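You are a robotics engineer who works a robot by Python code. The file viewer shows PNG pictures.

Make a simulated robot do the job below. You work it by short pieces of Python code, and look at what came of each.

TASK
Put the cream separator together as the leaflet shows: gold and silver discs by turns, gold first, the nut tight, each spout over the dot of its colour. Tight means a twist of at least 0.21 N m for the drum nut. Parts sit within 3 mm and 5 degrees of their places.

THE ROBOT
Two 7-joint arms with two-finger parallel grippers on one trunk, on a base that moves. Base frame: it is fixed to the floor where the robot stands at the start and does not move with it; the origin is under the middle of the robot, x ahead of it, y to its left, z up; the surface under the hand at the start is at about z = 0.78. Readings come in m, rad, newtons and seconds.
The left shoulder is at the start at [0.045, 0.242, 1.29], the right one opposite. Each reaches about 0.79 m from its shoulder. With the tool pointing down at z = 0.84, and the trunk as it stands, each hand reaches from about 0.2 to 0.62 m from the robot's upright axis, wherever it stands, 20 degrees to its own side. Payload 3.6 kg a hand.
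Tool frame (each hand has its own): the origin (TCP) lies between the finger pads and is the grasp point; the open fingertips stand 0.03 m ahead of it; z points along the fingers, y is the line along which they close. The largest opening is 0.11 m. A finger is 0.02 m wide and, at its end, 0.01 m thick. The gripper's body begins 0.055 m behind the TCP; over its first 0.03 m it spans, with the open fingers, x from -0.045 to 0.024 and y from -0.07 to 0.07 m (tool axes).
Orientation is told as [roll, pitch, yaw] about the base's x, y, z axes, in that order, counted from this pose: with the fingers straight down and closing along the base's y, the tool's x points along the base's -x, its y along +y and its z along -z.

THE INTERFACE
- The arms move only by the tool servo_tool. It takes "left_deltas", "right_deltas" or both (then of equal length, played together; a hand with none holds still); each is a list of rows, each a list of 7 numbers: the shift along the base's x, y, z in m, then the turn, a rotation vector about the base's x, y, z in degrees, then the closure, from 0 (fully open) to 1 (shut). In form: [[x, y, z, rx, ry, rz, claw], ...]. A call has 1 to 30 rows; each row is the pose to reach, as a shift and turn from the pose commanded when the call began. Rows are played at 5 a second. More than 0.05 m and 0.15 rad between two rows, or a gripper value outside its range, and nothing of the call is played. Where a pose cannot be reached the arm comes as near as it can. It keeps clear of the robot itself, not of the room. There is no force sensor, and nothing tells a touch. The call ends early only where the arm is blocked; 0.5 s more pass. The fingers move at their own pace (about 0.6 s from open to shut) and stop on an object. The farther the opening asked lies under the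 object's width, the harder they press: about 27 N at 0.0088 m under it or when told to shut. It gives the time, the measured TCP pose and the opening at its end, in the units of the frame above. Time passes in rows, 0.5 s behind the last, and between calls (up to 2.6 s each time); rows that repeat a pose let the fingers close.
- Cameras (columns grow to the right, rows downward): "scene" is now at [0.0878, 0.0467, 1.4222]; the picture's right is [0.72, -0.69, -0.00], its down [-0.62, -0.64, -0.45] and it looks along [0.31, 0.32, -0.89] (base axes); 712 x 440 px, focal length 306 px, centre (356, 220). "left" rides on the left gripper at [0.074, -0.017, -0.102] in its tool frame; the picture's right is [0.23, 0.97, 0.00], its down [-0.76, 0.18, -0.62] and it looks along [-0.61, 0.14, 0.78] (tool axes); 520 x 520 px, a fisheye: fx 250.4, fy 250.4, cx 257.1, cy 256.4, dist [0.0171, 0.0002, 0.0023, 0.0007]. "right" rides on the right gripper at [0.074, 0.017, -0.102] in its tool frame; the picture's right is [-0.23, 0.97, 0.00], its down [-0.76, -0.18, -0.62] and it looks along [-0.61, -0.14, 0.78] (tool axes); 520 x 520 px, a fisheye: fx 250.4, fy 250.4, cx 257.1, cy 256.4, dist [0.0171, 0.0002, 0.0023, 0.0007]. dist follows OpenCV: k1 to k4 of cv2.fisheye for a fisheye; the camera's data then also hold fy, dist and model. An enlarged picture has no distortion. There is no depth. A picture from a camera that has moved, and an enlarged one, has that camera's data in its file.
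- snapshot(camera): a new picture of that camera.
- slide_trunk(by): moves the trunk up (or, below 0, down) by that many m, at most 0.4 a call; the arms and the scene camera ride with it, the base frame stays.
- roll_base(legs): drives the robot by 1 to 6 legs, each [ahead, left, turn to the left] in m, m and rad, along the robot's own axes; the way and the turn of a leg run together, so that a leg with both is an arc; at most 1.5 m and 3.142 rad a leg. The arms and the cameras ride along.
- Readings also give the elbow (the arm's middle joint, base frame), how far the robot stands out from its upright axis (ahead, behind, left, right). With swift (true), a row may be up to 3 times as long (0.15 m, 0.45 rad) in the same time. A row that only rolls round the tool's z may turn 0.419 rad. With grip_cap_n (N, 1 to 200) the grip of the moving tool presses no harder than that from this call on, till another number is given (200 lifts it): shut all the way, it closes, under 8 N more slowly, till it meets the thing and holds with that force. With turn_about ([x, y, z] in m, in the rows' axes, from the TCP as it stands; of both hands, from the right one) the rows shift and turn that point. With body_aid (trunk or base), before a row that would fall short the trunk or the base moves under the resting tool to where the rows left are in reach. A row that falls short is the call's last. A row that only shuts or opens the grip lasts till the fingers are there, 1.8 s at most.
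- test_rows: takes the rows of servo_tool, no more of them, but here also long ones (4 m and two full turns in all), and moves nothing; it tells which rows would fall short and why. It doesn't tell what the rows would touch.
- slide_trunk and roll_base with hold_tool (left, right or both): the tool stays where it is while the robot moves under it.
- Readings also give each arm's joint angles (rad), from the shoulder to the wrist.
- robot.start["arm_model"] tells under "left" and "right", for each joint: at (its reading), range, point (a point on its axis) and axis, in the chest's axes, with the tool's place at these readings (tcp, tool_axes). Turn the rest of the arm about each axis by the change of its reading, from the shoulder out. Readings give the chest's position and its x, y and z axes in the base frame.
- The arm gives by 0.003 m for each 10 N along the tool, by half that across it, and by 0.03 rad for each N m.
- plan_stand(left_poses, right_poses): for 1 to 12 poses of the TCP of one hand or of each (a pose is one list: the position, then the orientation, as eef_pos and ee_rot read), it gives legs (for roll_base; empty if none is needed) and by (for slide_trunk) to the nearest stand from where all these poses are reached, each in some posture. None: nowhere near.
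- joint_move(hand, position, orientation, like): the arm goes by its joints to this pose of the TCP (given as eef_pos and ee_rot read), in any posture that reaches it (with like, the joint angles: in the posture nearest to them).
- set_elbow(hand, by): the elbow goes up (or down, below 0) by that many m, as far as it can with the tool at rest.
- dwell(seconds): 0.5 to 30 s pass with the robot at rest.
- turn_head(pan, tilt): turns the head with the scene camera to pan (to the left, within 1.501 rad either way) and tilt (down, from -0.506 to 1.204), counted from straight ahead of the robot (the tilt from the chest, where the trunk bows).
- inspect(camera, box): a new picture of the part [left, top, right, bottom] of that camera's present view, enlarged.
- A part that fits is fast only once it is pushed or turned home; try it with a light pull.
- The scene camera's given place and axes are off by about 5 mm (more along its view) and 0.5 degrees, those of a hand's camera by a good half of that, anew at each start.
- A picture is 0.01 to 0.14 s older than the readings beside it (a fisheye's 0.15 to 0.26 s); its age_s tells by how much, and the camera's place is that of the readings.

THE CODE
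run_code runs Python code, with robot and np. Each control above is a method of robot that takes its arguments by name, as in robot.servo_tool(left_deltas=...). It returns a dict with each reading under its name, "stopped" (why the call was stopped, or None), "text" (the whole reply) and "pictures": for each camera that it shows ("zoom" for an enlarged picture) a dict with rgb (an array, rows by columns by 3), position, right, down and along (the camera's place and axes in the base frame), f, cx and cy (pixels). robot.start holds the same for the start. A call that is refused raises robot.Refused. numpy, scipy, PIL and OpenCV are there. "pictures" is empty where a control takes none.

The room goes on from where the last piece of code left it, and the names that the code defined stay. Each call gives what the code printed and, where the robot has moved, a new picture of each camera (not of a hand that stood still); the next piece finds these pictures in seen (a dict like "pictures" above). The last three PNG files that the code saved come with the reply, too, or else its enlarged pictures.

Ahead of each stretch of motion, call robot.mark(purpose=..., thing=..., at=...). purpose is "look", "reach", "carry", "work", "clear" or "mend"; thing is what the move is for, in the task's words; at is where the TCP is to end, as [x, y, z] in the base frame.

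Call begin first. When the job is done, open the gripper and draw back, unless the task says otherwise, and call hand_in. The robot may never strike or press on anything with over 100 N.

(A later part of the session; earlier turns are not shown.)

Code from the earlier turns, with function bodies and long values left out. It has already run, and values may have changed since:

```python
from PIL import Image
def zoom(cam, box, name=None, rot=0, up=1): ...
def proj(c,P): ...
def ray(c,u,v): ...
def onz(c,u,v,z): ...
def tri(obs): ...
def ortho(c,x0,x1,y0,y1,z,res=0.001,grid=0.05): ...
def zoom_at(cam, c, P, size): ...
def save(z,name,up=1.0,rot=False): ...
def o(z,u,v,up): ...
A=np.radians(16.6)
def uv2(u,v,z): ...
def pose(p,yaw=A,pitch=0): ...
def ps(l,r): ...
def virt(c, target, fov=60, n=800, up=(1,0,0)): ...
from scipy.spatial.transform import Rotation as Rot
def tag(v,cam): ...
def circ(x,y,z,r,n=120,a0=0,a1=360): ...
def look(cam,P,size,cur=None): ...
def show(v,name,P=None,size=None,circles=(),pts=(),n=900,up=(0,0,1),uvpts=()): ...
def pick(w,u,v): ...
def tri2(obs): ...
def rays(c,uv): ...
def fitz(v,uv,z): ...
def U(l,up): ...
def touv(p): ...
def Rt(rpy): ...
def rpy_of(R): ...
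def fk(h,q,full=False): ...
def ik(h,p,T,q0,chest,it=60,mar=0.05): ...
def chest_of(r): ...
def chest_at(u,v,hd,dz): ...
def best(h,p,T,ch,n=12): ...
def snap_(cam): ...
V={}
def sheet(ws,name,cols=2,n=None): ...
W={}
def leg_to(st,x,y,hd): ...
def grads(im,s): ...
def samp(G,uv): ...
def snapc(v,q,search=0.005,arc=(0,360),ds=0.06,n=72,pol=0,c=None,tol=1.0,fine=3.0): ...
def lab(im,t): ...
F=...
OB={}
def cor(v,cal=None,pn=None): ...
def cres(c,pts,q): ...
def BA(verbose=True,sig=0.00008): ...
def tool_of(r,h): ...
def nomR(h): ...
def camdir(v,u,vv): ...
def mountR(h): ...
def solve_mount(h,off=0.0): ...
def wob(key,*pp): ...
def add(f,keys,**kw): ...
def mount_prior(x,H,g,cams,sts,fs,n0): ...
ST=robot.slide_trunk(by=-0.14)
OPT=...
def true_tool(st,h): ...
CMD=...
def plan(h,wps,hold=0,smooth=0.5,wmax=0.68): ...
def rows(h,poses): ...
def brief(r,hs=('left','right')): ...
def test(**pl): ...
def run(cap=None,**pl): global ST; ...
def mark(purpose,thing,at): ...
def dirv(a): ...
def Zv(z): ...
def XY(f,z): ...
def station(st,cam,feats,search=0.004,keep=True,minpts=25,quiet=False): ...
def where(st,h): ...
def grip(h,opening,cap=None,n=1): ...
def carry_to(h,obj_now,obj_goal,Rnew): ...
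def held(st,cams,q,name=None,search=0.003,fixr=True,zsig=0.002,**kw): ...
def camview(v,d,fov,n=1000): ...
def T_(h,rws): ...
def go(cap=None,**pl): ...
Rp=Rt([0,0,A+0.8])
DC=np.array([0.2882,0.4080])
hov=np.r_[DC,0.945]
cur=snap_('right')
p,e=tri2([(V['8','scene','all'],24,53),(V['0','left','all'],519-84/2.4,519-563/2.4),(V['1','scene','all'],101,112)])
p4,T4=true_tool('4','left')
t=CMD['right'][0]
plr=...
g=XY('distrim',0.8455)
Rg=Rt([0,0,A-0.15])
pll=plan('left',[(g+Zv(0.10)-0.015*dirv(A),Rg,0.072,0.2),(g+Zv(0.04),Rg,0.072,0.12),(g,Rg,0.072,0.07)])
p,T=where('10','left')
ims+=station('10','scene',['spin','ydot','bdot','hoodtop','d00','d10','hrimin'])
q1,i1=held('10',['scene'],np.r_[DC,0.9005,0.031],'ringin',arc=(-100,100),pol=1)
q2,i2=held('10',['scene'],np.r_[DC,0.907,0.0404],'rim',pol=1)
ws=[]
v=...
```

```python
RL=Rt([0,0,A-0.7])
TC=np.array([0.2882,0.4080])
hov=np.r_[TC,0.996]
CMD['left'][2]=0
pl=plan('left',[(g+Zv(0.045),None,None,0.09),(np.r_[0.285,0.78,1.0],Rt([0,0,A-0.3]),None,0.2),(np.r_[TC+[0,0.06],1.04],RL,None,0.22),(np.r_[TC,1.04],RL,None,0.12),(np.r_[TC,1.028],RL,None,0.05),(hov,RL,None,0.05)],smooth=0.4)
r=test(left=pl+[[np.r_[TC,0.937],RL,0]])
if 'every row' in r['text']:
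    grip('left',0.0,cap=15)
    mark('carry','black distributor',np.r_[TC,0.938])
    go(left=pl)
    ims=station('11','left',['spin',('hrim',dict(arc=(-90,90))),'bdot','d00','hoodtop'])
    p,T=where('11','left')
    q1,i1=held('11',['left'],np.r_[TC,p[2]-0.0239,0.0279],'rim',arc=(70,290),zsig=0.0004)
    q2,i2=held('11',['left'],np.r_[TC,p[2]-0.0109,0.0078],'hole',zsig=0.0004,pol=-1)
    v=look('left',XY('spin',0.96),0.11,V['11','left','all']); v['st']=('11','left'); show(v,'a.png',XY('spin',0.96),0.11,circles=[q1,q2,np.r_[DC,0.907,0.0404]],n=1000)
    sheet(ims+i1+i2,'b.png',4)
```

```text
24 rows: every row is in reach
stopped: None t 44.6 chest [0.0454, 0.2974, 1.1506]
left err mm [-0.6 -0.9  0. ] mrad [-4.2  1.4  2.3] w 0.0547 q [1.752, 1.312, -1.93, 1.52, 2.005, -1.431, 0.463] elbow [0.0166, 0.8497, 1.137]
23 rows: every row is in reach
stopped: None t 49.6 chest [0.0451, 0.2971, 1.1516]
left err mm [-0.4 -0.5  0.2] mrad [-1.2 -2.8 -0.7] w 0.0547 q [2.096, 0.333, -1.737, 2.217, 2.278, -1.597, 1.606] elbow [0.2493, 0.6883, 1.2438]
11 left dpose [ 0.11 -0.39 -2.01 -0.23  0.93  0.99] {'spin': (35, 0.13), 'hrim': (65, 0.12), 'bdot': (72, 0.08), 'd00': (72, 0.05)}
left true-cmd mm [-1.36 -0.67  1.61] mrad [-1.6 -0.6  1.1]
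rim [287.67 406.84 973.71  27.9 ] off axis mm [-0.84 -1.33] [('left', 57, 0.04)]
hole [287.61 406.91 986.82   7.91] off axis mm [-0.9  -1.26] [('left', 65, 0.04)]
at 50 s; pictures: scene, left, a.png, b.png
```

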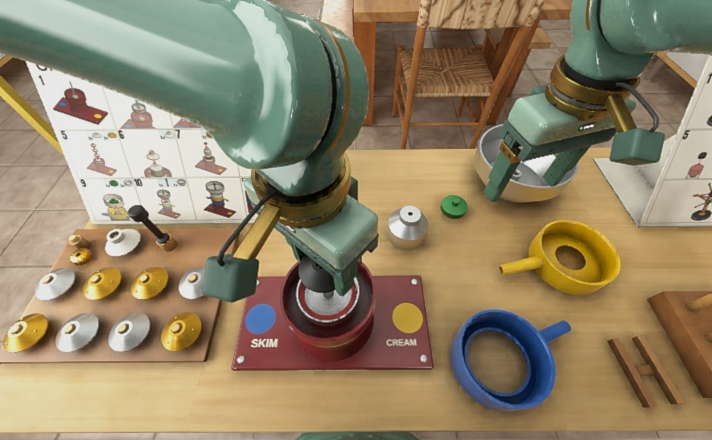

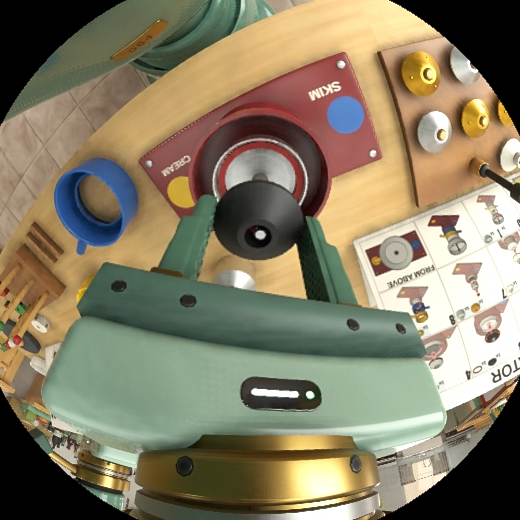

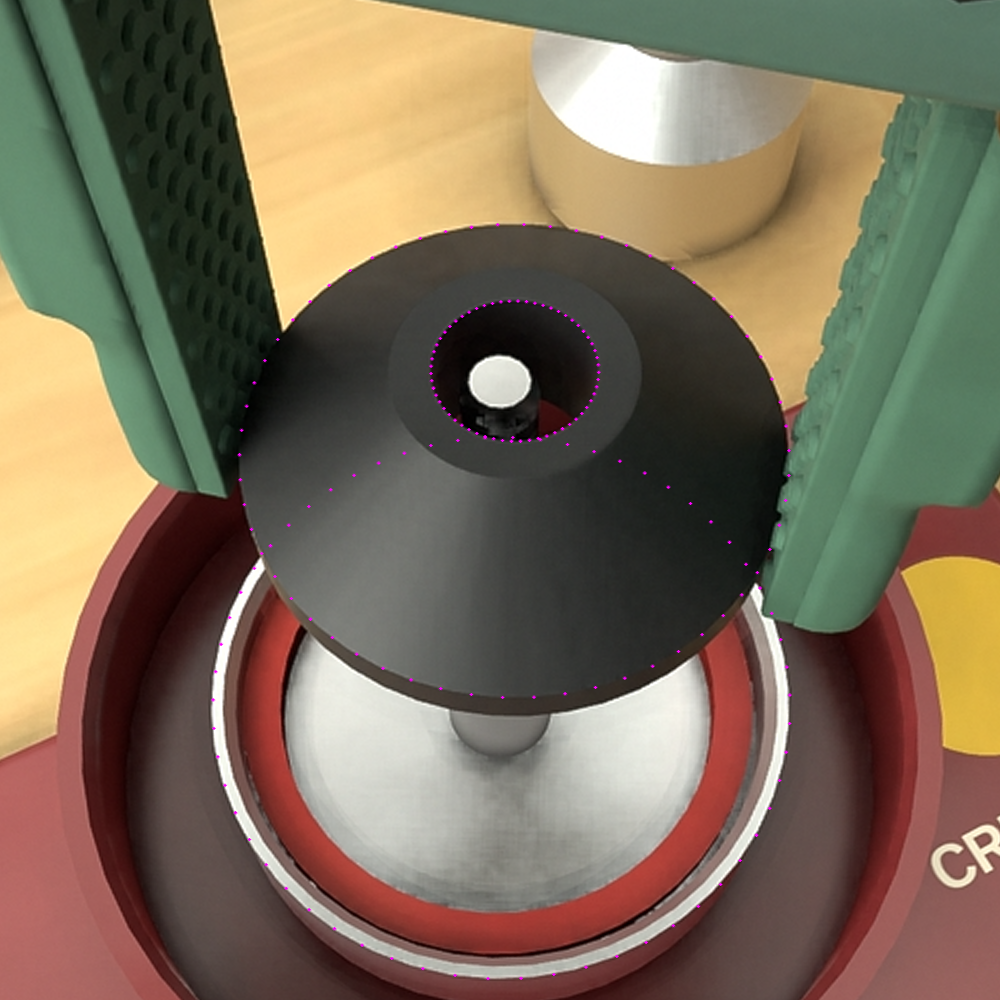

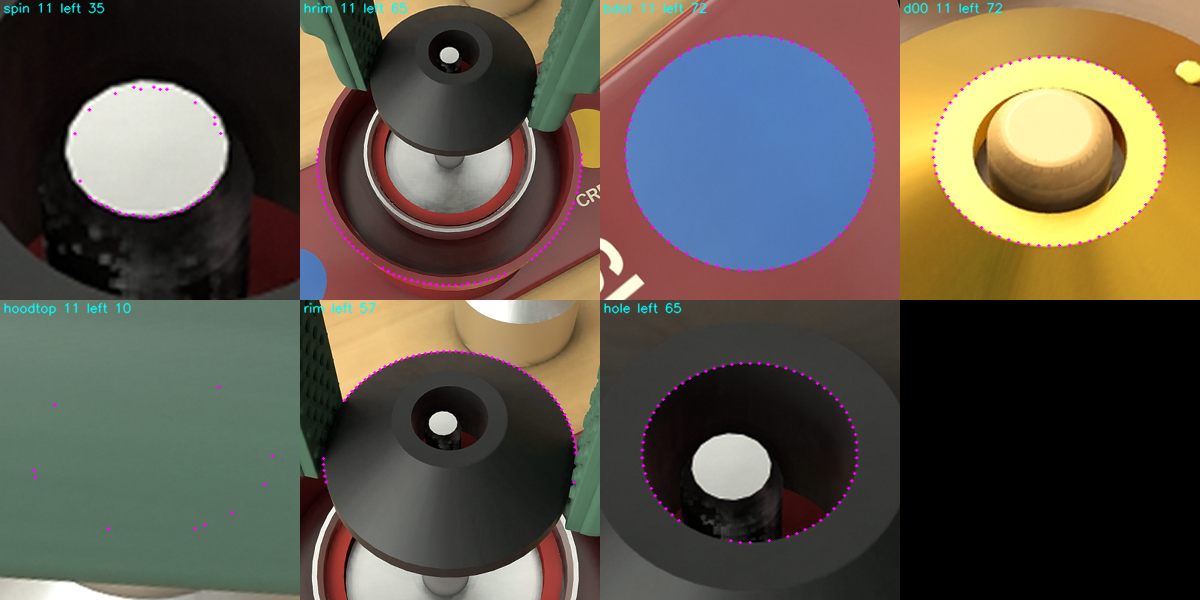

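```python
OPT['spin']=dict(ds=0.08)
station('11','left',['spin',('hrim',dict(arc=(-90,90))),'bdot','d00'])
p,T=where('11','left')
q1,i1=held('11',['left'],np.r_[TC,p[2]-0.0239,0.0279],'rim',arc=(70,290),zsig=0.0004)
c0=CMD['left'][0]+np.r_[TC-q1[:2],0]; print(c0)
dzc=p[2]-CMD['left'][0][2]
end=np.r_[c0[:2],0.9388-dzc]
go(left=plan('left',[(c0-Zv(0.003),None,None,0.02),(c0-Zv(0.016),None,None,0.03),(end+Zv(0.005),None,None,0.06),(end,None,None,0.025)],smooth=0.3))
station('12','left',[('hrim',dict(arc=(-90,90))),'bdot','d00'])
p,T=where('12','left')
q1,i1=held('12',['left'],np.r_[TC,p[2]-0.0239,0.0279],'rim',arc=(-100,100),zsig=0.0004)
v=look('left',XY('spin',0.92),0.11,V['12','left','all']); v['st']=('12','left'); show(v,'a.png',XY('spin',0.92),0.11,circles=[q1,np.r_[DC,0.907,0.0404]],n=1000)
```

```text
11 left dpose [ 0.08 -0.45 -1.98 -0.31  1.08  1.05] {'spin': (37, 0.05), 'hrim': (65, 0.11), 'bdot': (72, 0.08), 'd00': (72, 0.05)}
left true-cmd mm [-1.38 -0.67  1.56] mrad [-1.4 -0.7  1.2]
rim [287.66 406.84 973.66  27.9 ] off axis mm [-0.84 -1.34] [('left', 57, 0.04)]
[0.2887 0.4092 0.996 ]
9 rows: every row is in reach
stopped: None t 51.9 chest [0.0451, 0.2971, 1.1516]
left err mm [-0.8 -0.9 -0.3] mrad [-1.2 -2.8 -0.7] w 0.0547 q [1.965, 0.312, -1.831, 2.222, 2.066, -1.538, 1.63] elbow [0.2635, 0.6869, 1.2057]
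12 left dpose [-0.25 -0.55 -0.95 -1.11  0.84  1.68] {'hrim': (66, 0.1), 'bdot': (72, 0.08), 'd00': (72, 0.08)}
left true-cmd mm [-1.4  -0.99  1.57] mrad [-1.5 -1.   0.9]
rim [288.21 407.75 914.92  27.9 ] off axis mm [-0.3  -0.42] [('left', 58, 0.04)]
at 52 s; pictures: scene, left, a.png
```

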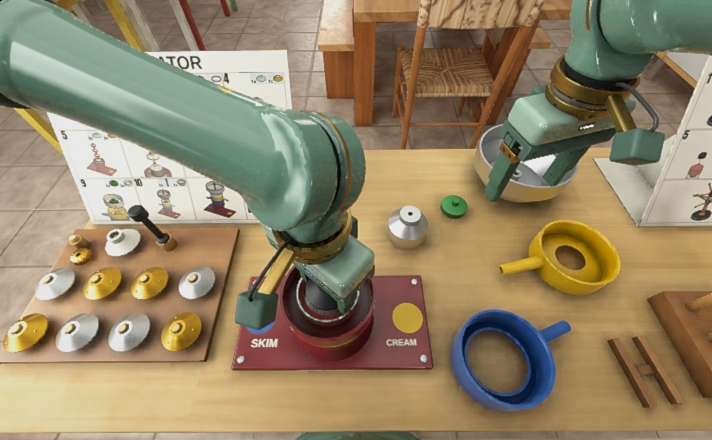

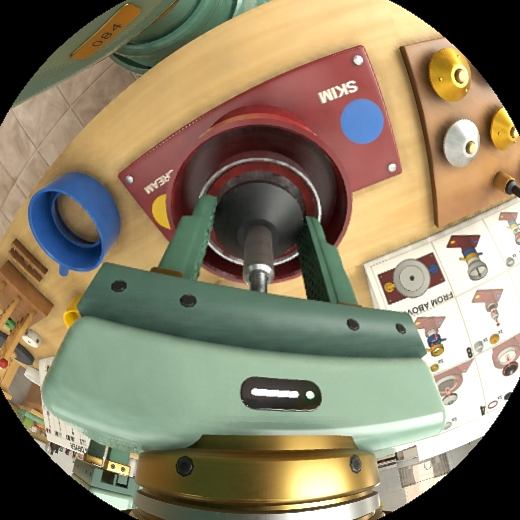

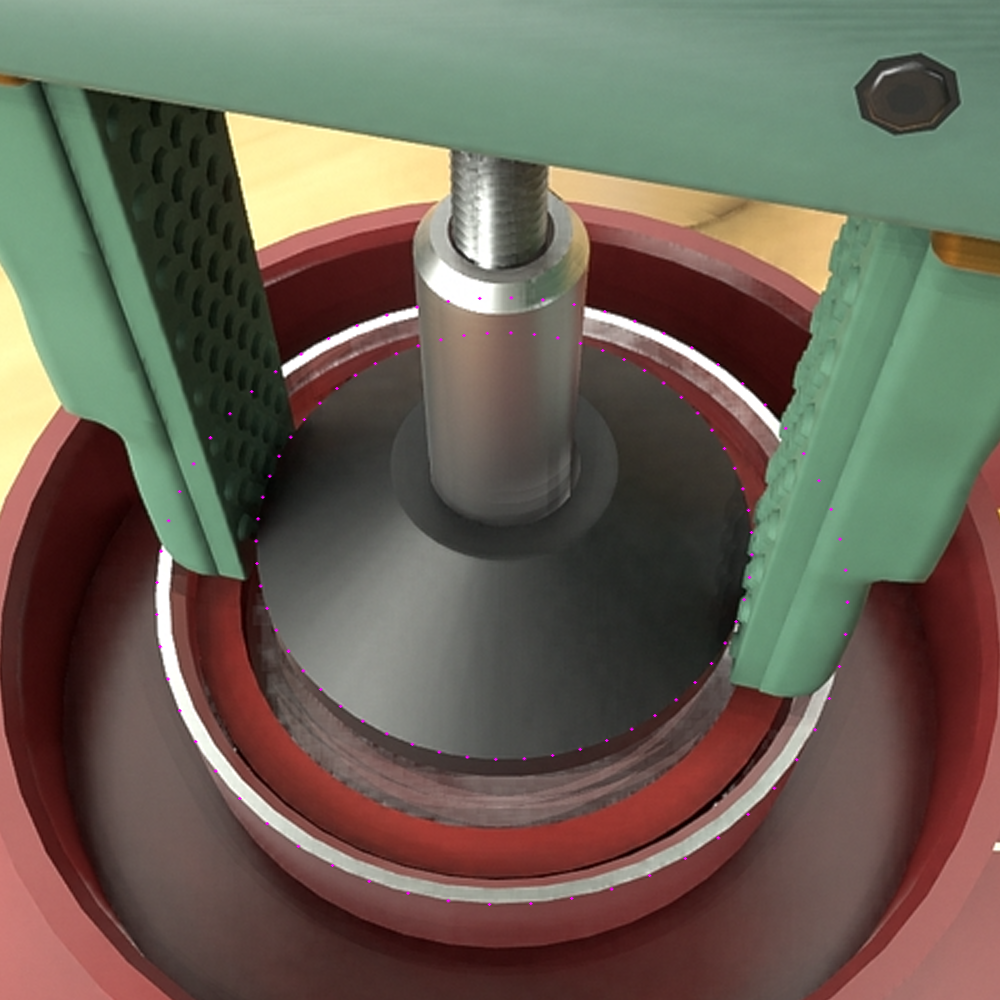

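```python
t=CMD['left'][0].copy()
mark('clear','black distributor',np.r_[t[:2],1.03])
go(left=[[t,RL,0.064]]*2+plan('left',[(np.r_[t[:2],1.03],None,0.072,0.16)],smooth=0.3))
```

```text
7 rows: every row is in reach
stopped: None t 53.9 chest [0.0461, 0.2973, 1.1484]
left err mm [-0.9 -1.3 -0.6] mrad [-5.7 -3.  -1.7] w 0.0721 q [2.189, 0.351, -1.693, 2.197, 2.405, -1.623, 1.571] elbow [0.2392, 0.6918, 1.268]
at 54 s; pictures: scene, left
```

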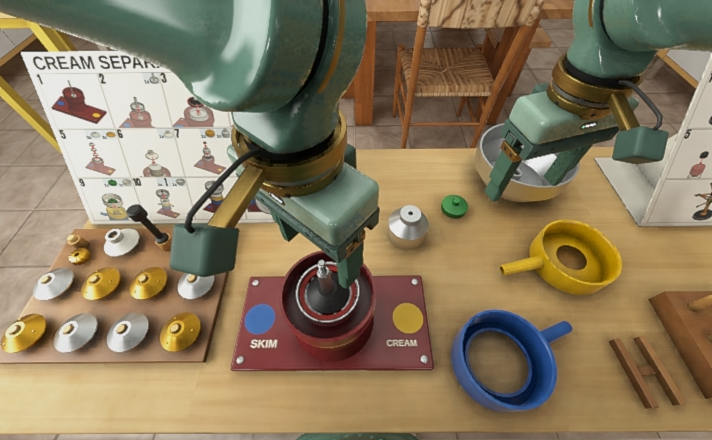

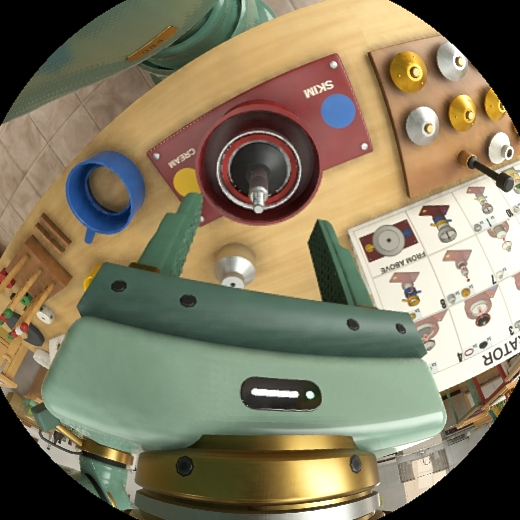

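```python
station('13','left',['spin',('hrim',dict(arc=(-90,90))),'bdot','d00','d01'])
where('13','left')
q1,i1=held('13',['left'],np.r_[TC,0.901,0.0279],'distrim',arc=(-100,100),zsig=0.003)
q2,i2=held('13',['left'],np.r_[TC,0.914,0.012],'disttop',arc=(-120,120),zsig=0.003)
q3,i3=held('13',['left'],np.r_[TC,0.9634,0.0058],'tubetop',arc=(-120,120),zsig=0.0003,fixr=False)
v=look('left',XY('spin',0.93),0.11,V['13','left','all']); v['st']=('13','left'); show(v,'a.png',XY('spin',0.93),0.11,circles=[q1,q2,q3,np.r_[DC,0.907,0.0404]],n=1000)
g=XY('e00',0.831); Rg=Rt([0,0,A-0.1])
r=test(left=plan('left',[(g+Zv(0.12),Rg,0.072,0.22),(g,Rg,0.072,0.1)]))
```

```text
13 left dpose [ 0.76 -1.57  0.93 -1.22  0.13  0.78] {'spin': (70, 0.03), 'hrim': (54, 0.09), 'bdot': (72, 0.04), 'd00': (72, 0.05), 'd01': (69, 0.06)}
left true-cmd mm [-1.19 -0.63 -1.58] mrad [-4.9 -4.6 -0.3]
distrim [288.41 407.77 897.87  27.89] off axis mm [-0.1 -0.4] [('left', 57, 0.05)]
disttop [288.98 407.68 913.89  12.  ] off axis mm [ 0.47 -0.49] [('left', 63, 0.04)]
tubetop [288.15 408.1  963.4    5.95] off axis mm [-0.35 -0.07] [('left', 68, 0.02)]
15 rows: left hand would fall short: row 5, 6, 7, 8, 9, 10, 11, 12, 13, 14 (row 5: joint 4 at its end (1 is at the shoulder); short by 0.011 m and 0.017 rad; another posture of the arm reaches the last pose; with body_aid the robot looks for a place from which the rows are in reach)
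at 54 s; pictures: scene, a.png
```

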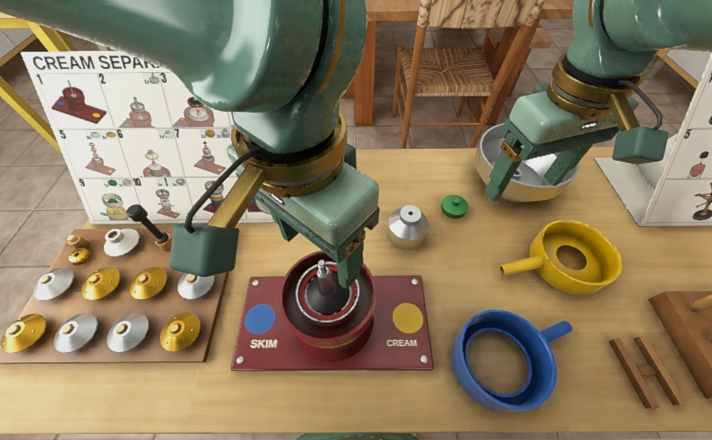

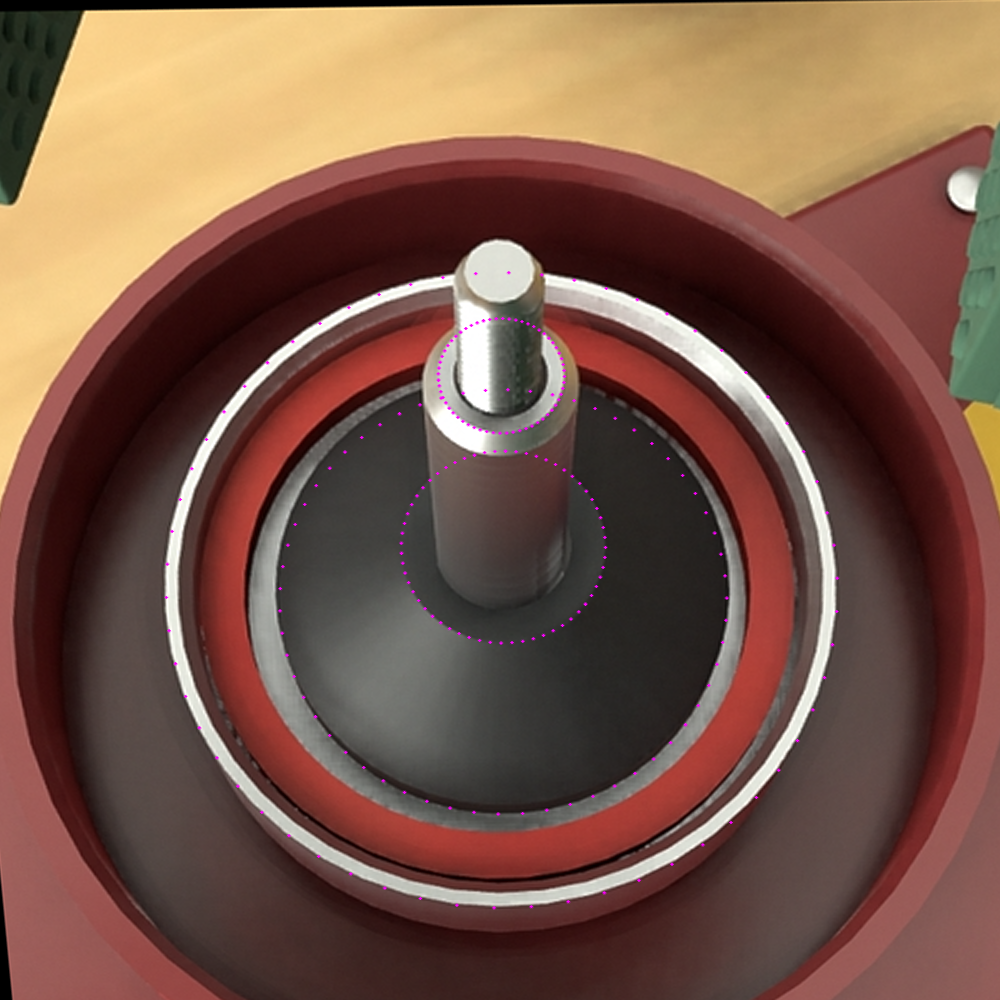

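```python
def base_move(legs,**kw):
    global ST
    a=np.array(ST['robot x, y, heading']); ST=robot.roll_base(legs=legs,**kw); b=np.array(ST['robot x, y, heading'])
    print('stopped',ST['stopped'],a,'->',b)
    if ST['stopped'] or 'bump' in ST['text']: print(ST['text'])
    Rz=Rot.from_euler('z',b[2]-a[2]).as_matrix()
    for h in CMD:
        CMD[h][0]=np.r_[b[:2],0]+Rz@(CMD[h][0]-np.r_[a[:2],0]); CMD[h][1]=Rz@CMD[h][1]
    brief(ST)
mark('reach','gold disc 1',g)
base_move([[-0.06,0,0]])
station('14','left',['spin',('hrim',dict(arc=(-90,90))),'bdot','d00','d01'])
p,T=where('14','left')
r=test(left=plan('left',[(g+Zv(0.12),Rg,0.072,0.22),(g,Rg,0.072,0.1)]))
```

```text
stopped None [-0.0201  0.2783  0.292 ] -> [-0.0754  0.2617  0.291 ]
stopped: None t 54.9 chest [-0.0096, 0.2803, 1.1472]
left err mm [-1.2  0.6 -2.4] mrad [-4.6  2.   3.3] w 0.0721 q [2.187, 0.349, -1.695, 2.197, 2.403, -1.623, 1.573] elbow [0.1804, 0.6738, 1.2682]
right err mm [ 1.6  1.1 -2. ] mrad [1.9 6.1 3.3] w 0.0806 q [2.037, 0.901, -1.765, 2.033, 2.321, -1.836, 1.391] elbow [0.3435, -0.1023, 1.1993]
14 left dpose [-2.41 -3.32 -5.59 -5.84  2.99  2.41] {'spin': (72, 0.03), 'hrim': (61, 0.09), 'bdot': (72, 0.07), 'd00': (69, 0.04), 'd01': (70, 0.07)}
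left true-cmd mm [-6.51 -1.12  1.14] mrad [-2.8 -6.2  3. ]
15 rows: every row is in reach
at 55 s; pictures: scene, right, left, 358_zoom.png, 359_zoom.png, 360_zoom.png
```

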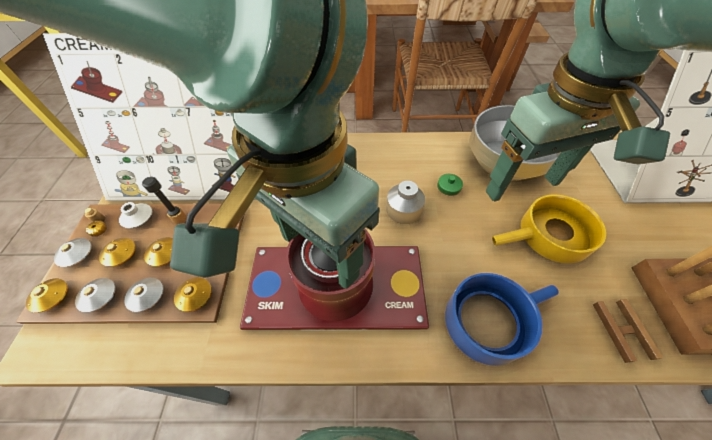

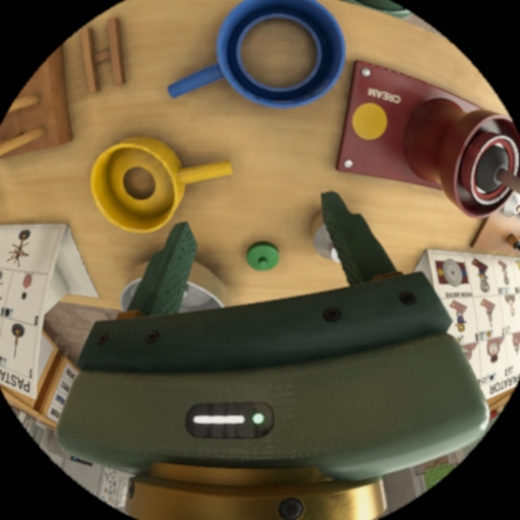

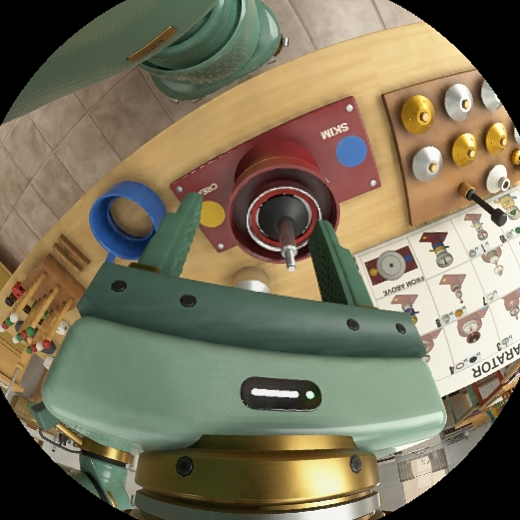

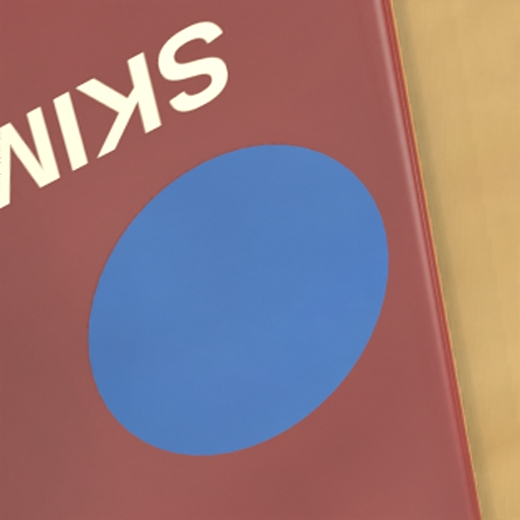

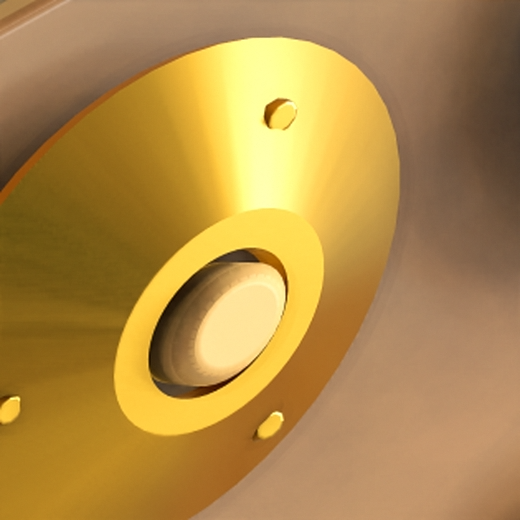

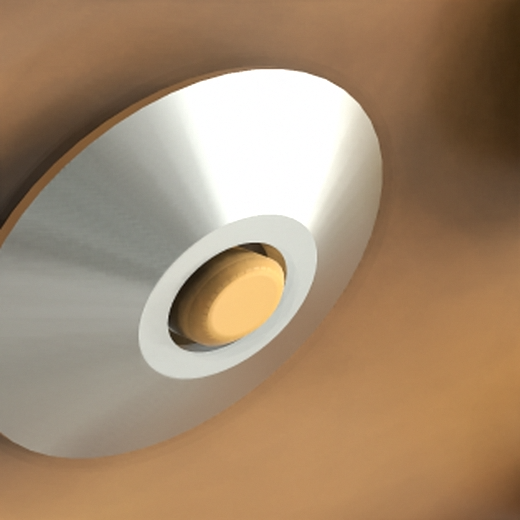

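```python
def drop_station(st):
    for k in[k for k in OB if k[1]==st]: OB.pop(k)
drop_station('14')
def wshift(st,cam):
    v=V[st,cam,'all']; c1=cor(v); c0=cor(v,None,{})
    R1=np.stack([c1['right'],c1['down'],c1['along']],1); R0_=np.stack([c0['right'],c0['down'],c0['along']],1)
    print(cam,'true - reading: mm',np.round((c1['position']-c0['position'])*1000,2),'mrad',np.round(Rot.from_matrix(R1@R0_.T).as_rotvec()*1000,1))
wshift('14','left')
station('15','left',['spin',('hrim',dict(arc=(-90,90))),'bdot','d00','d01','d21'],search=0.008,keep=False); wshift('15','left'); where('15','left')
station('15','scene',['ydot','bdot','hoodtop','d00','d30','whitehole'],search=0.008,keep=False); wshift('15','scene')
station('15','right',['ydot','yhole',('hrim',dict(arc=(-90,90)))],search=0.008,keep=False); wshift('15','right'); where('15','right')
r=robot.snapshot(camera='left'); print(r['text'])
```

```text
left true - reading: mm [-6.41 -1.27  2.31] mrad [ 2.7 -6.4  0. ]
15 left dpose [-2.34 -3.38 -5.68 -6.1   2.77  2.28] {'spin': (72, 0.04), 'hrim': (62, 0.1), 'bdot': (72, 0.08), 'd00': (69, 0.06), 'd01': (70, 0.09), 'd21': (53, 0.24)}
left true - reading: mm [-6.51 -1.18  2.35] mrad [ 2.4 -6.6 -0. ]
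left true-cmd mm [-6.58 -1.07  1.2 ] mrad [-3.1 -6.4  3. ]
15 scene dpose [-0.14 -0.11 -0.2  -0.12  0.31 -0.23] {'ydot': (72, 0.06), 'bdot': (72, 0.05), 'hoodtop': (72, 0.05), 'd00': (66, 0.04), 'd30': (65, 0.06), 'whitehole': (72, 0.09)}
scene true - reading: mm [-0.07  0.13  0.23] mrad [-0.4  0.   0. ]
15 right dpose [ 0.9  -2.07 -4.66 -3.92  0.86 -2.43] {'ydot': (72, 0.09), 'yhole': (72, 0.07), 'hrim': (66, 0.2)}
right true - reading: mm [-4.54 -0.76  2.39] mrad [ 0.6 -4.   2.4]
right true-cmd mm [-2.4   0.37  1.28] mrad [2.9 3.4 2.8]
taken
at 55 s; pictures: 378_zoom.png, 379_zoom.png, 380_zoom.png
```

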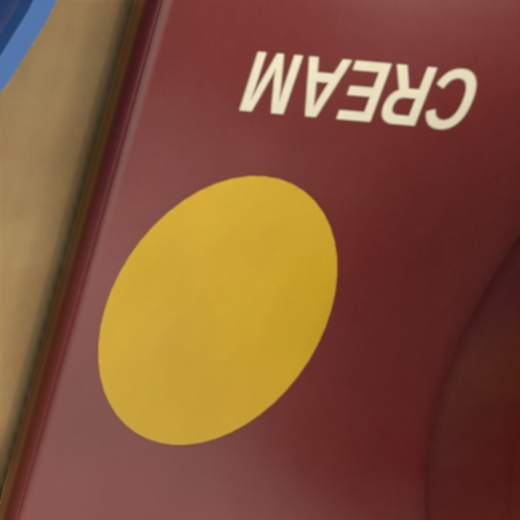

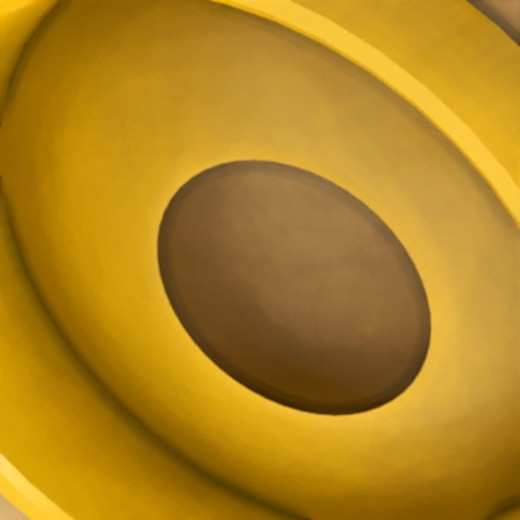

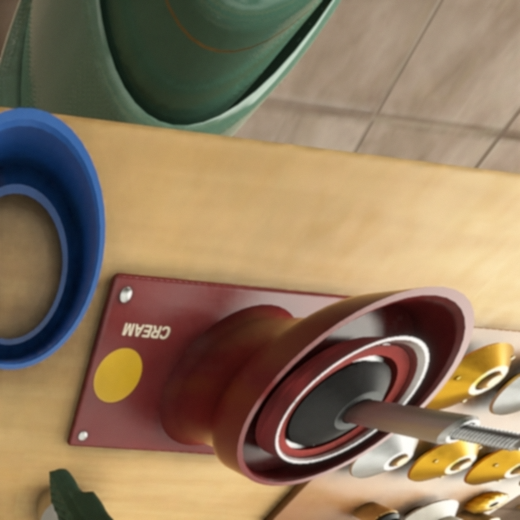

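```python
ST=robot.dwell(seconds=1.0); brief(ST); print(ST['robot x, y, heading'])
ims=station('16','left',['spin',('hrim',dict(arc=(-90,90))),'bdot','d00','d01'],search=0.008,keep=False); wshift('16','left'); p,T=where('16','left')
station('16','right',['ydot','yhole',('hrim',dict(arc=(-90,90)))],search=0.008,keep=False); wshift('16','right'); where('16','right')
sheet(ims,'a.png',5)
```

```text
stopped: None t 55.9 chest [-0.0115, 0.2815, 1.1485]
left err mm [-3.9 -0.5 -2.2] mrad [-3.5 -0.6  3.3] w 0.0721 q [2.187, 0.349, -1.695, 2.197, 2.403, -1.623, 1.571] elbow [0.1804, 0.6738, 1.2682]
right err mm [-1.4  1.5 -0.8] mrad [1.4 3.3 3.3] w 0.0806 q [2.037, 0.899, -1.765, 2.033, 2.321, -1.836, 1.391] elbow [0.3435, -0.1023, 1.1993]
[-0.0755, 0.2616, 0.291]
16 left dpose [ 0.01  0.52 -0.65 -0.7   1.12  2.64] {'spin': (72, 0.03), 'hrim': (59, 0.09), 'bdot': (72, 0.08), 'd00': (68, 0.05), 'd01': (70, 0.06)}
left true - reading: mm [0.01 0.01 0.83] mrad [ 2.4 -1.1 -1.4]
left true-cmd mm [-3.74 -0.43  0.13] mrad [-3.8 -3.1  3.3]
16 right dpose [ 1.07 -0.26 -0.26  1.54 -0.22  0.89] {'ydot': (72, 0.08), 'yhole': (72, 0.05), 'hrim': (66, 0.2)}
right true - reading: mm [-0.72  0.88  0.05] mrad [-0.2  1.6 -0.8]
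right true-cmd mm [-0.54  0.82  0.3 ] mrad [2.2 5.1 2.7]
at 56 s; pictures: scene, a.png
```

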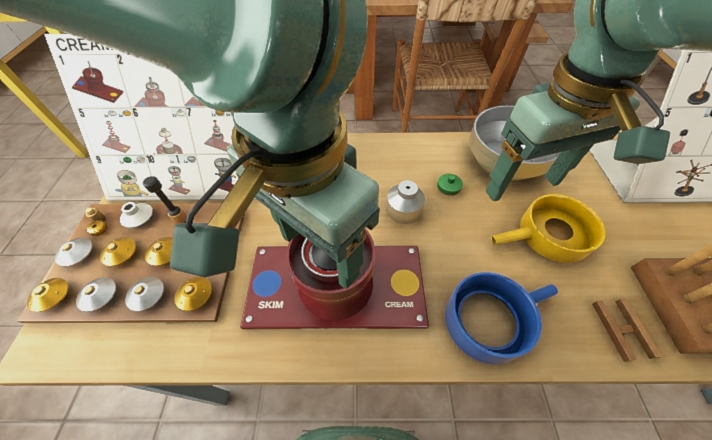

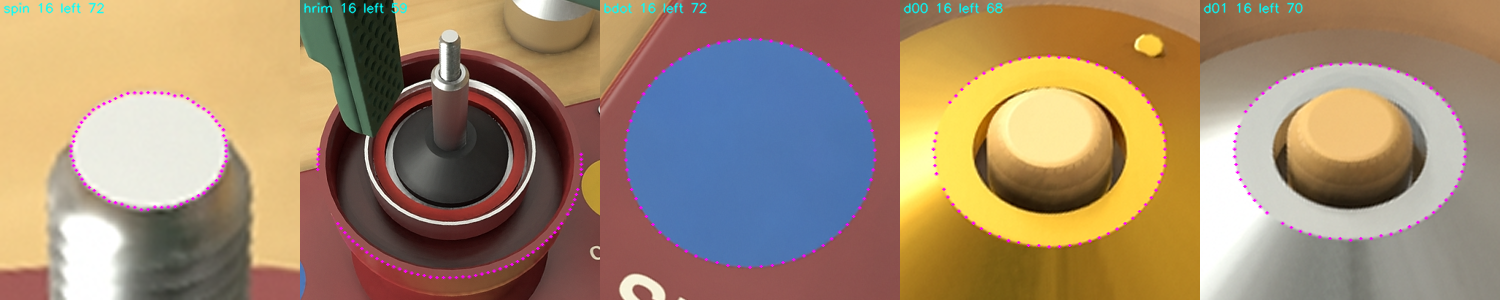

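```python
def shiftcmd(h,dp,dr=(0,0,0)):
    CMD[h][0]=CMD[h][0]+np.array(dp)*1e-3; CMD[h][1]=Rot.from_rotvec(np.array(dr)*1e-3).as_matrix()@CMD[h][1]
shiftcmd('left',[-3.4,-0.4,0.3],[-1.5,-1,3]); shiftcmd('right',[-0.5,0.8,0],[0,1,3])
LEFT_ON=['00','01','11','10','21','20','30','31']
NS=[20]
def newst(): NS[0]+=1; return str(NS[0])
Rg=Rt([0,0,A-0.1]); DOP=0.073
def reach_disc(k,name,first=()):
    g=XY('e'+k,0.8312)
    mark('reach',name,g)
    p0=first[-1][0] if first else CMD['left'][0]
    via=0.45*p0+0.55*g; via[2]=0.985
    go(left=plan('left',list(first)+[(via,Rt([0,0,A-0.35]),DOP,0.22),(g+Zv(0.075),Rg,DOP,0.2),(g+Zv(0.03),Rg,DOP,0.12),(g,Rg,DOP,0.07)],smooth=0.4))
    st=newst()
    near=sorted([x for x in LEFT_ON if x!=k],key=lambda x:np.linalg.norm(F['d'+x][:2]-g[:2]))
    near=[x for x in near if x[1]<=k[1] and np.linalg.norm(F['d'+x][:2]-g[:2])<0.12][:2]
    ims=station(st,'left',['d'+k,('e'+k,dict(arc=(80,280)))]+['d'+x for x in near],keep=False)
    p,T=where(st,'left'); a=T.T@(F['e'+k][:3]-p); print('disc in tool',np.round(a*1000,2))
    return st,p,T,a,ims
st,p,T,a,ims=reach_disc('00','gold disc 1')
v=look('left',XY('e00',0.81),0.12,V[st,'left','all']); v['st']=(st,'left'); show(v,'a.png',XY('e00',0.81),0.12,circles=[F['e00'],F['d00']],n=800)
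```

```text
13 rows: every row is in reach
stopped: None t 58.8 chest [-0.0115, 0.2817, 1.1485]
left err mm [-0.9 -0.8 -3.6] mrad [ 1.2 -0.8 -2.7] w 0.0721 q [1.766, 1.1, -2.066, 2.269, 1.651, -1.421, 1.532] elbow [0.0187, 0.8199, 1.1351]
21 left dpose [ 0.13  1.07 -2.42 -0.92  0.93 -0.  ] {'d00': (70, 0.03), 'e00': (72, 0.05), 'd10': (70, 0.13)}
left true-cmd mm [-0.75 -0.27  1.64] mrad [ 0.8 -0.5 -0.6]
disc in tool [-0.77  0.11 25.97]
at 59 s; pictures: scene, left, a.png
```

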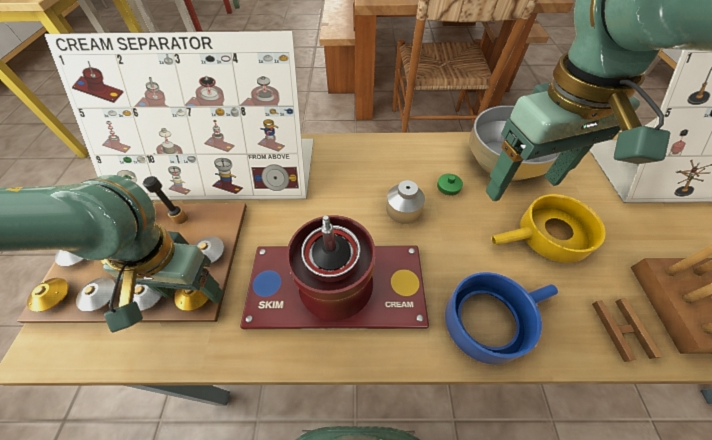

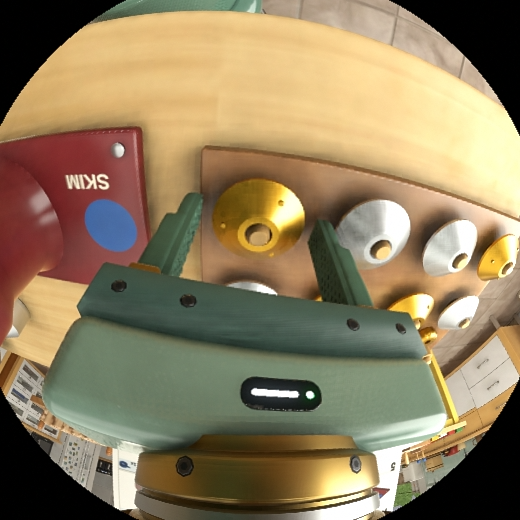

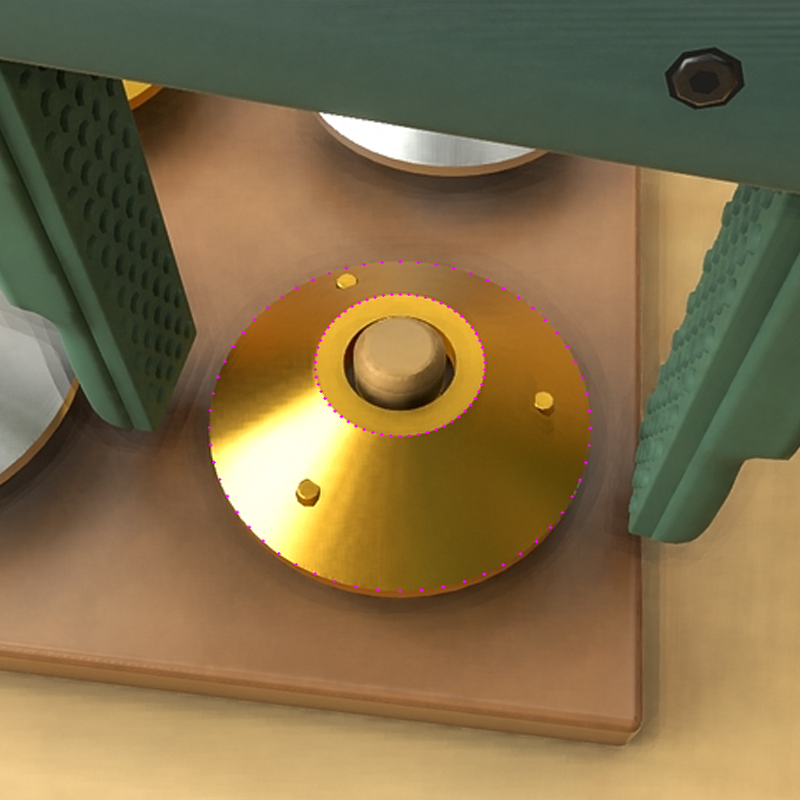

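```python
def take_disc(k,name,p,T,a,zt=0.0248):
    assert abs(a[0])<0.003 and abs(a[1])<0.003 and abs(a[2]-zt)<0.003,a
    d=T@np.array([0,a[1],a[2]-zt]); g=CMD['left'][0]+d; a=np.array([a[0],0,zt])
    hov=np.r_[TC-(RL@a)[:2]+LOFF,0.985]
    go(cap=12,left=[[g,Rg,0.066],[g,Rg,0.0]]); assert 0.054<ST['left_width']<0.060
    LEFT_ON.remove(k)
    mark('carry',name,np.r_[hov[:2],0.94])
    far=np.linalg.norm(g[:2]-TC); u_=(g[:2]-TC)/far
    wps=[(g+Zv(0.04),None,None,0.09),(np.r_[TC+u_*max(far-0.05,0.15),0.97],Rt([0,0,A-0.25]),None,0.2),(np.r_[hov[:2]+u_*0.05,1.036],RL,None,0.22),(np.r_[hov[:2],1.036],RL,None,0.12),(np.r_[hov[:2],1.022],RL,None,0.05),(hov,RL,None,0.06)]
    go(left=plan('left',wps,smooth=0.4))
    return check_disc(a)
def check_disc(a):
    st=newst()
    ims=station(st,'left',['spin',('hrim',dict(arc=(-90,90))),'bdot'],keep=False)
    p,T=where(st,'left'); c=p+T@a
    q1,i1=held(st,['left'],np.r_[c,0.02895],'rim',arc=(75,285),zsig=0.0004)
    q2,i2=held(st,['left'],np.r_[c+Zv(0.0135),0.01205],'top',zsig=0.0004)
    v=look('left',XY('spin',0.96),0.10,V[st,'left','all']); v['st']=(st,'left')
    w=show(v,None,XY('spin',0.96),0.10,circles=[q1,q2],n=600)
    Image.fromarray(np.hstack([w['im'],np.vstack([ims[0],i2[0]])])).save('a.png')
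    return p,q1,q2
LOFF=np.array([0.0006,0.0004])
p,q1,q2=take_disc('00','gold disc 1',p,T,a)
```

```text
2 rows: every row is in reach
stopped: None t 60.1 chest [-0.0115, 0.2816, 1.1485]
left err mm [-0.1 -0.4 -1.6] mrad [ 1.   0.2 -2.7] w 0.057 q [1.761, 1.096, -2.066, 2.267, 1.648, -1.419, 1.534] elbow [0.022, 0.8174, 1.1301]
17 rows: every row is in reach
stopped: None t 64.0 chest [-0.0114, 0.2815, 1.1485]
left err mm [-0.1  1.1 -2.1] mrad [-2.1 -2.4  4.3] w 0.057 q [2.058, 0.349, -1.784, 2.032, 2.26, -1.614, 1.414] elbow [0.1914, 0.6757, 1.2283]
22 left dpose [ 0.29  0.4  -0.6   0.69  1.32  1.5 ] {'spin': (71, 0.02), 'hrim': (64, 0.09), 'bdot': (72, 0.04)}
left true-cmd mm [-0.15 -0.14 -0.13] mrad [ 0.1 -3.2  4.5]
rim [289.51 408.05 961.06  29.07] off axis mm [ 1.   -0.12] [('left', 55, 0.09)]
top [289.86 408.1  973.74  12.14] off axis mm [ 1.36 -0.07] [('left', 70, 0.04)]
at 64 s; pictures: scene, left, a.png
```

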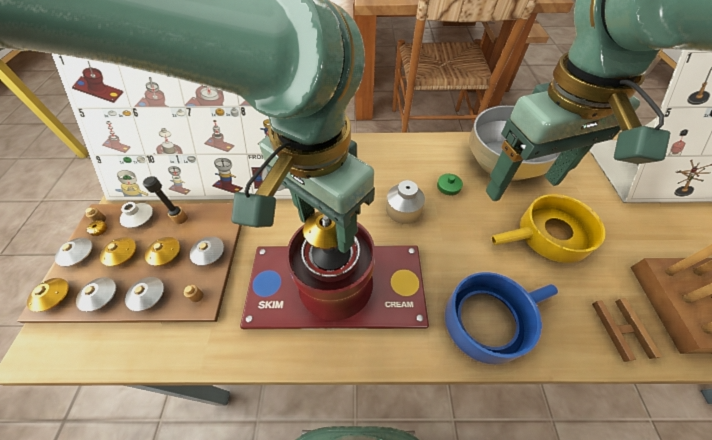

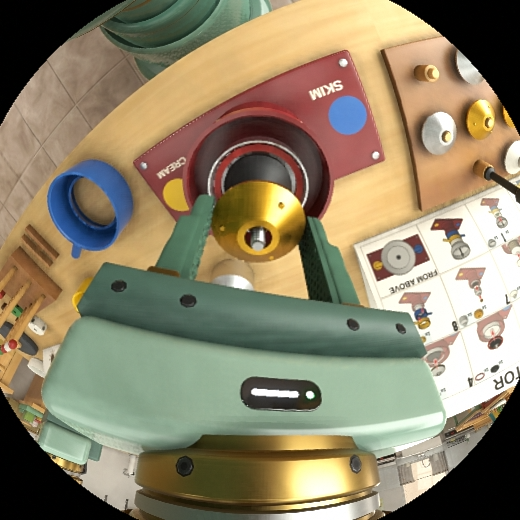

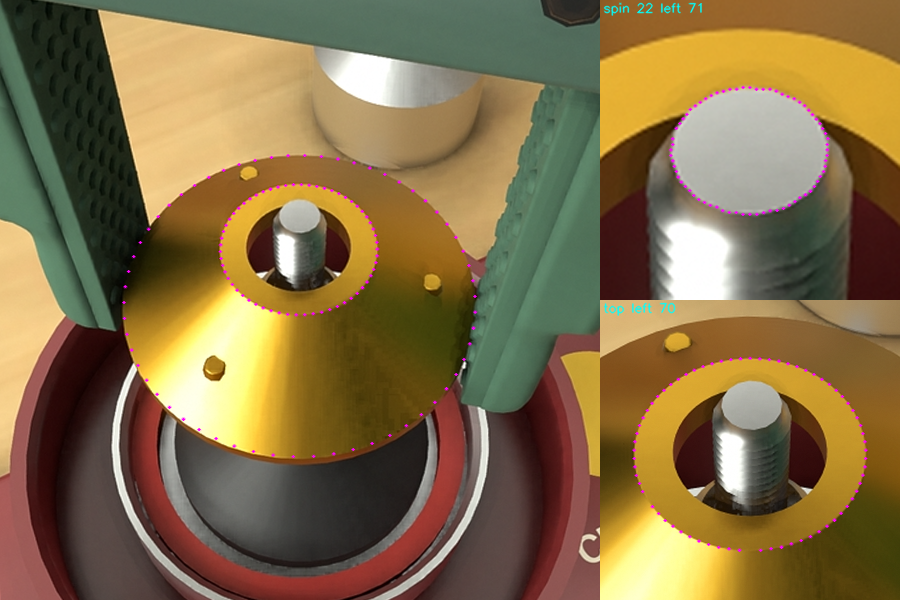

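```python
SEAT=[]
def lower_disc(name,p,q1,q2,ztrue,guess):
    c=0.4*q1[:2]+0.6*q2[:2]; e=TC-c
    assert np.linalg.norm(e)<0.003 and np.linalg.norm(q1[:2]-q2[:2])<0.0012,(e,q1,q2)
    c0=CMD['left'][0]+np.r_[e,0]; end=np.r_[c0[:2],ztrue-(p[2]-CMD['left'][0][2])]
    pl=plan('left',[(c0-Zv(0.004),None,None,0.025),(c0-Zv(0.016),None,None,0.035),(end+Zv(0.003),None,None,0.06),(end,None,None,0.025)],smooth=0.3,hold=1)
    go(left=pl)
    mark('clear',name,np.r_[end[:2],1.03])
    go(left=[[end,RL,0.066]]*2)
    return seat(guess)
def seat(guess):
    st=newst()
    station(st,'left',[('hrim',dict(arc=(-90,90))),'bdot'],keep=False); p,T=where(st,'left')
    q,i=held(st,['left'],np.r_[TC,guess+0.0133,0.01205],'seat top',arc=(-115,115),zsig=0.004)
    # on the tube, the centre is known: take the height from that
    c=cor(V[st,'left','all']); d=q[:3]-c['position']; t=((TC-c['position'][:2])@d[:2])/(d[:2]@d[:2]); z=c['position'][2]+t*d[2]
    print('top z by centre',round(z,4)); SEAT.append(z)
    v=look('left',XY('spin',0.92),0.10,V[st,'left','all']); v['st']=(st,'left')
    show(v,'b.png',XY('spin',0.92),0.10,circles=[q],n=700)
    return z
lower_disc('gold disc 1',p,q1,q2,0.9388,0.904)
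```

```text
8 rows: every row is in reach
stopped: None t 65.6 chest [-0.0115, 0.2816, 1.1485]
left err mm [-1.  -1.  -1.7] mrad [-1.7 -1.4  4.3] w 0.0568 q [1.96, 0.333, -1.836, 2.037, 2.115, -1.557, 1.426] elbow [0.2029, 0.6756, 1.2004]
2 rows: every row is in reach
stopped: None t 66.4 chest [-0.0114, 0.2816, 1.1485]
left err mm [ 0.2 -0.1 -1.3] mrad [-1.7 -1.4  4.3] w 0.066 q [1.962, 0.333, -1.836, 2.033, 2.119, -1.559, 1.424] elbow [0.2029, 0.6756, 1.2004]
23 left dpose [ 0.27 -1.38 -0.76  0.89  0.61  0.46] {'hrim': (64, 0.08), 'bdot': (72, 0.04)}
left true-cmd mm [ 0.26 -0.24  0.14] mrad [ 0.6 -1.9  3.5]
seat top [289.08 407.92 917.64  12.05] off axis mm [ 0.58 -0.26] [('left', 65, 0.02)]
top z by centre 0.9191
at 66 s; pictures: scene, left, b.png
```

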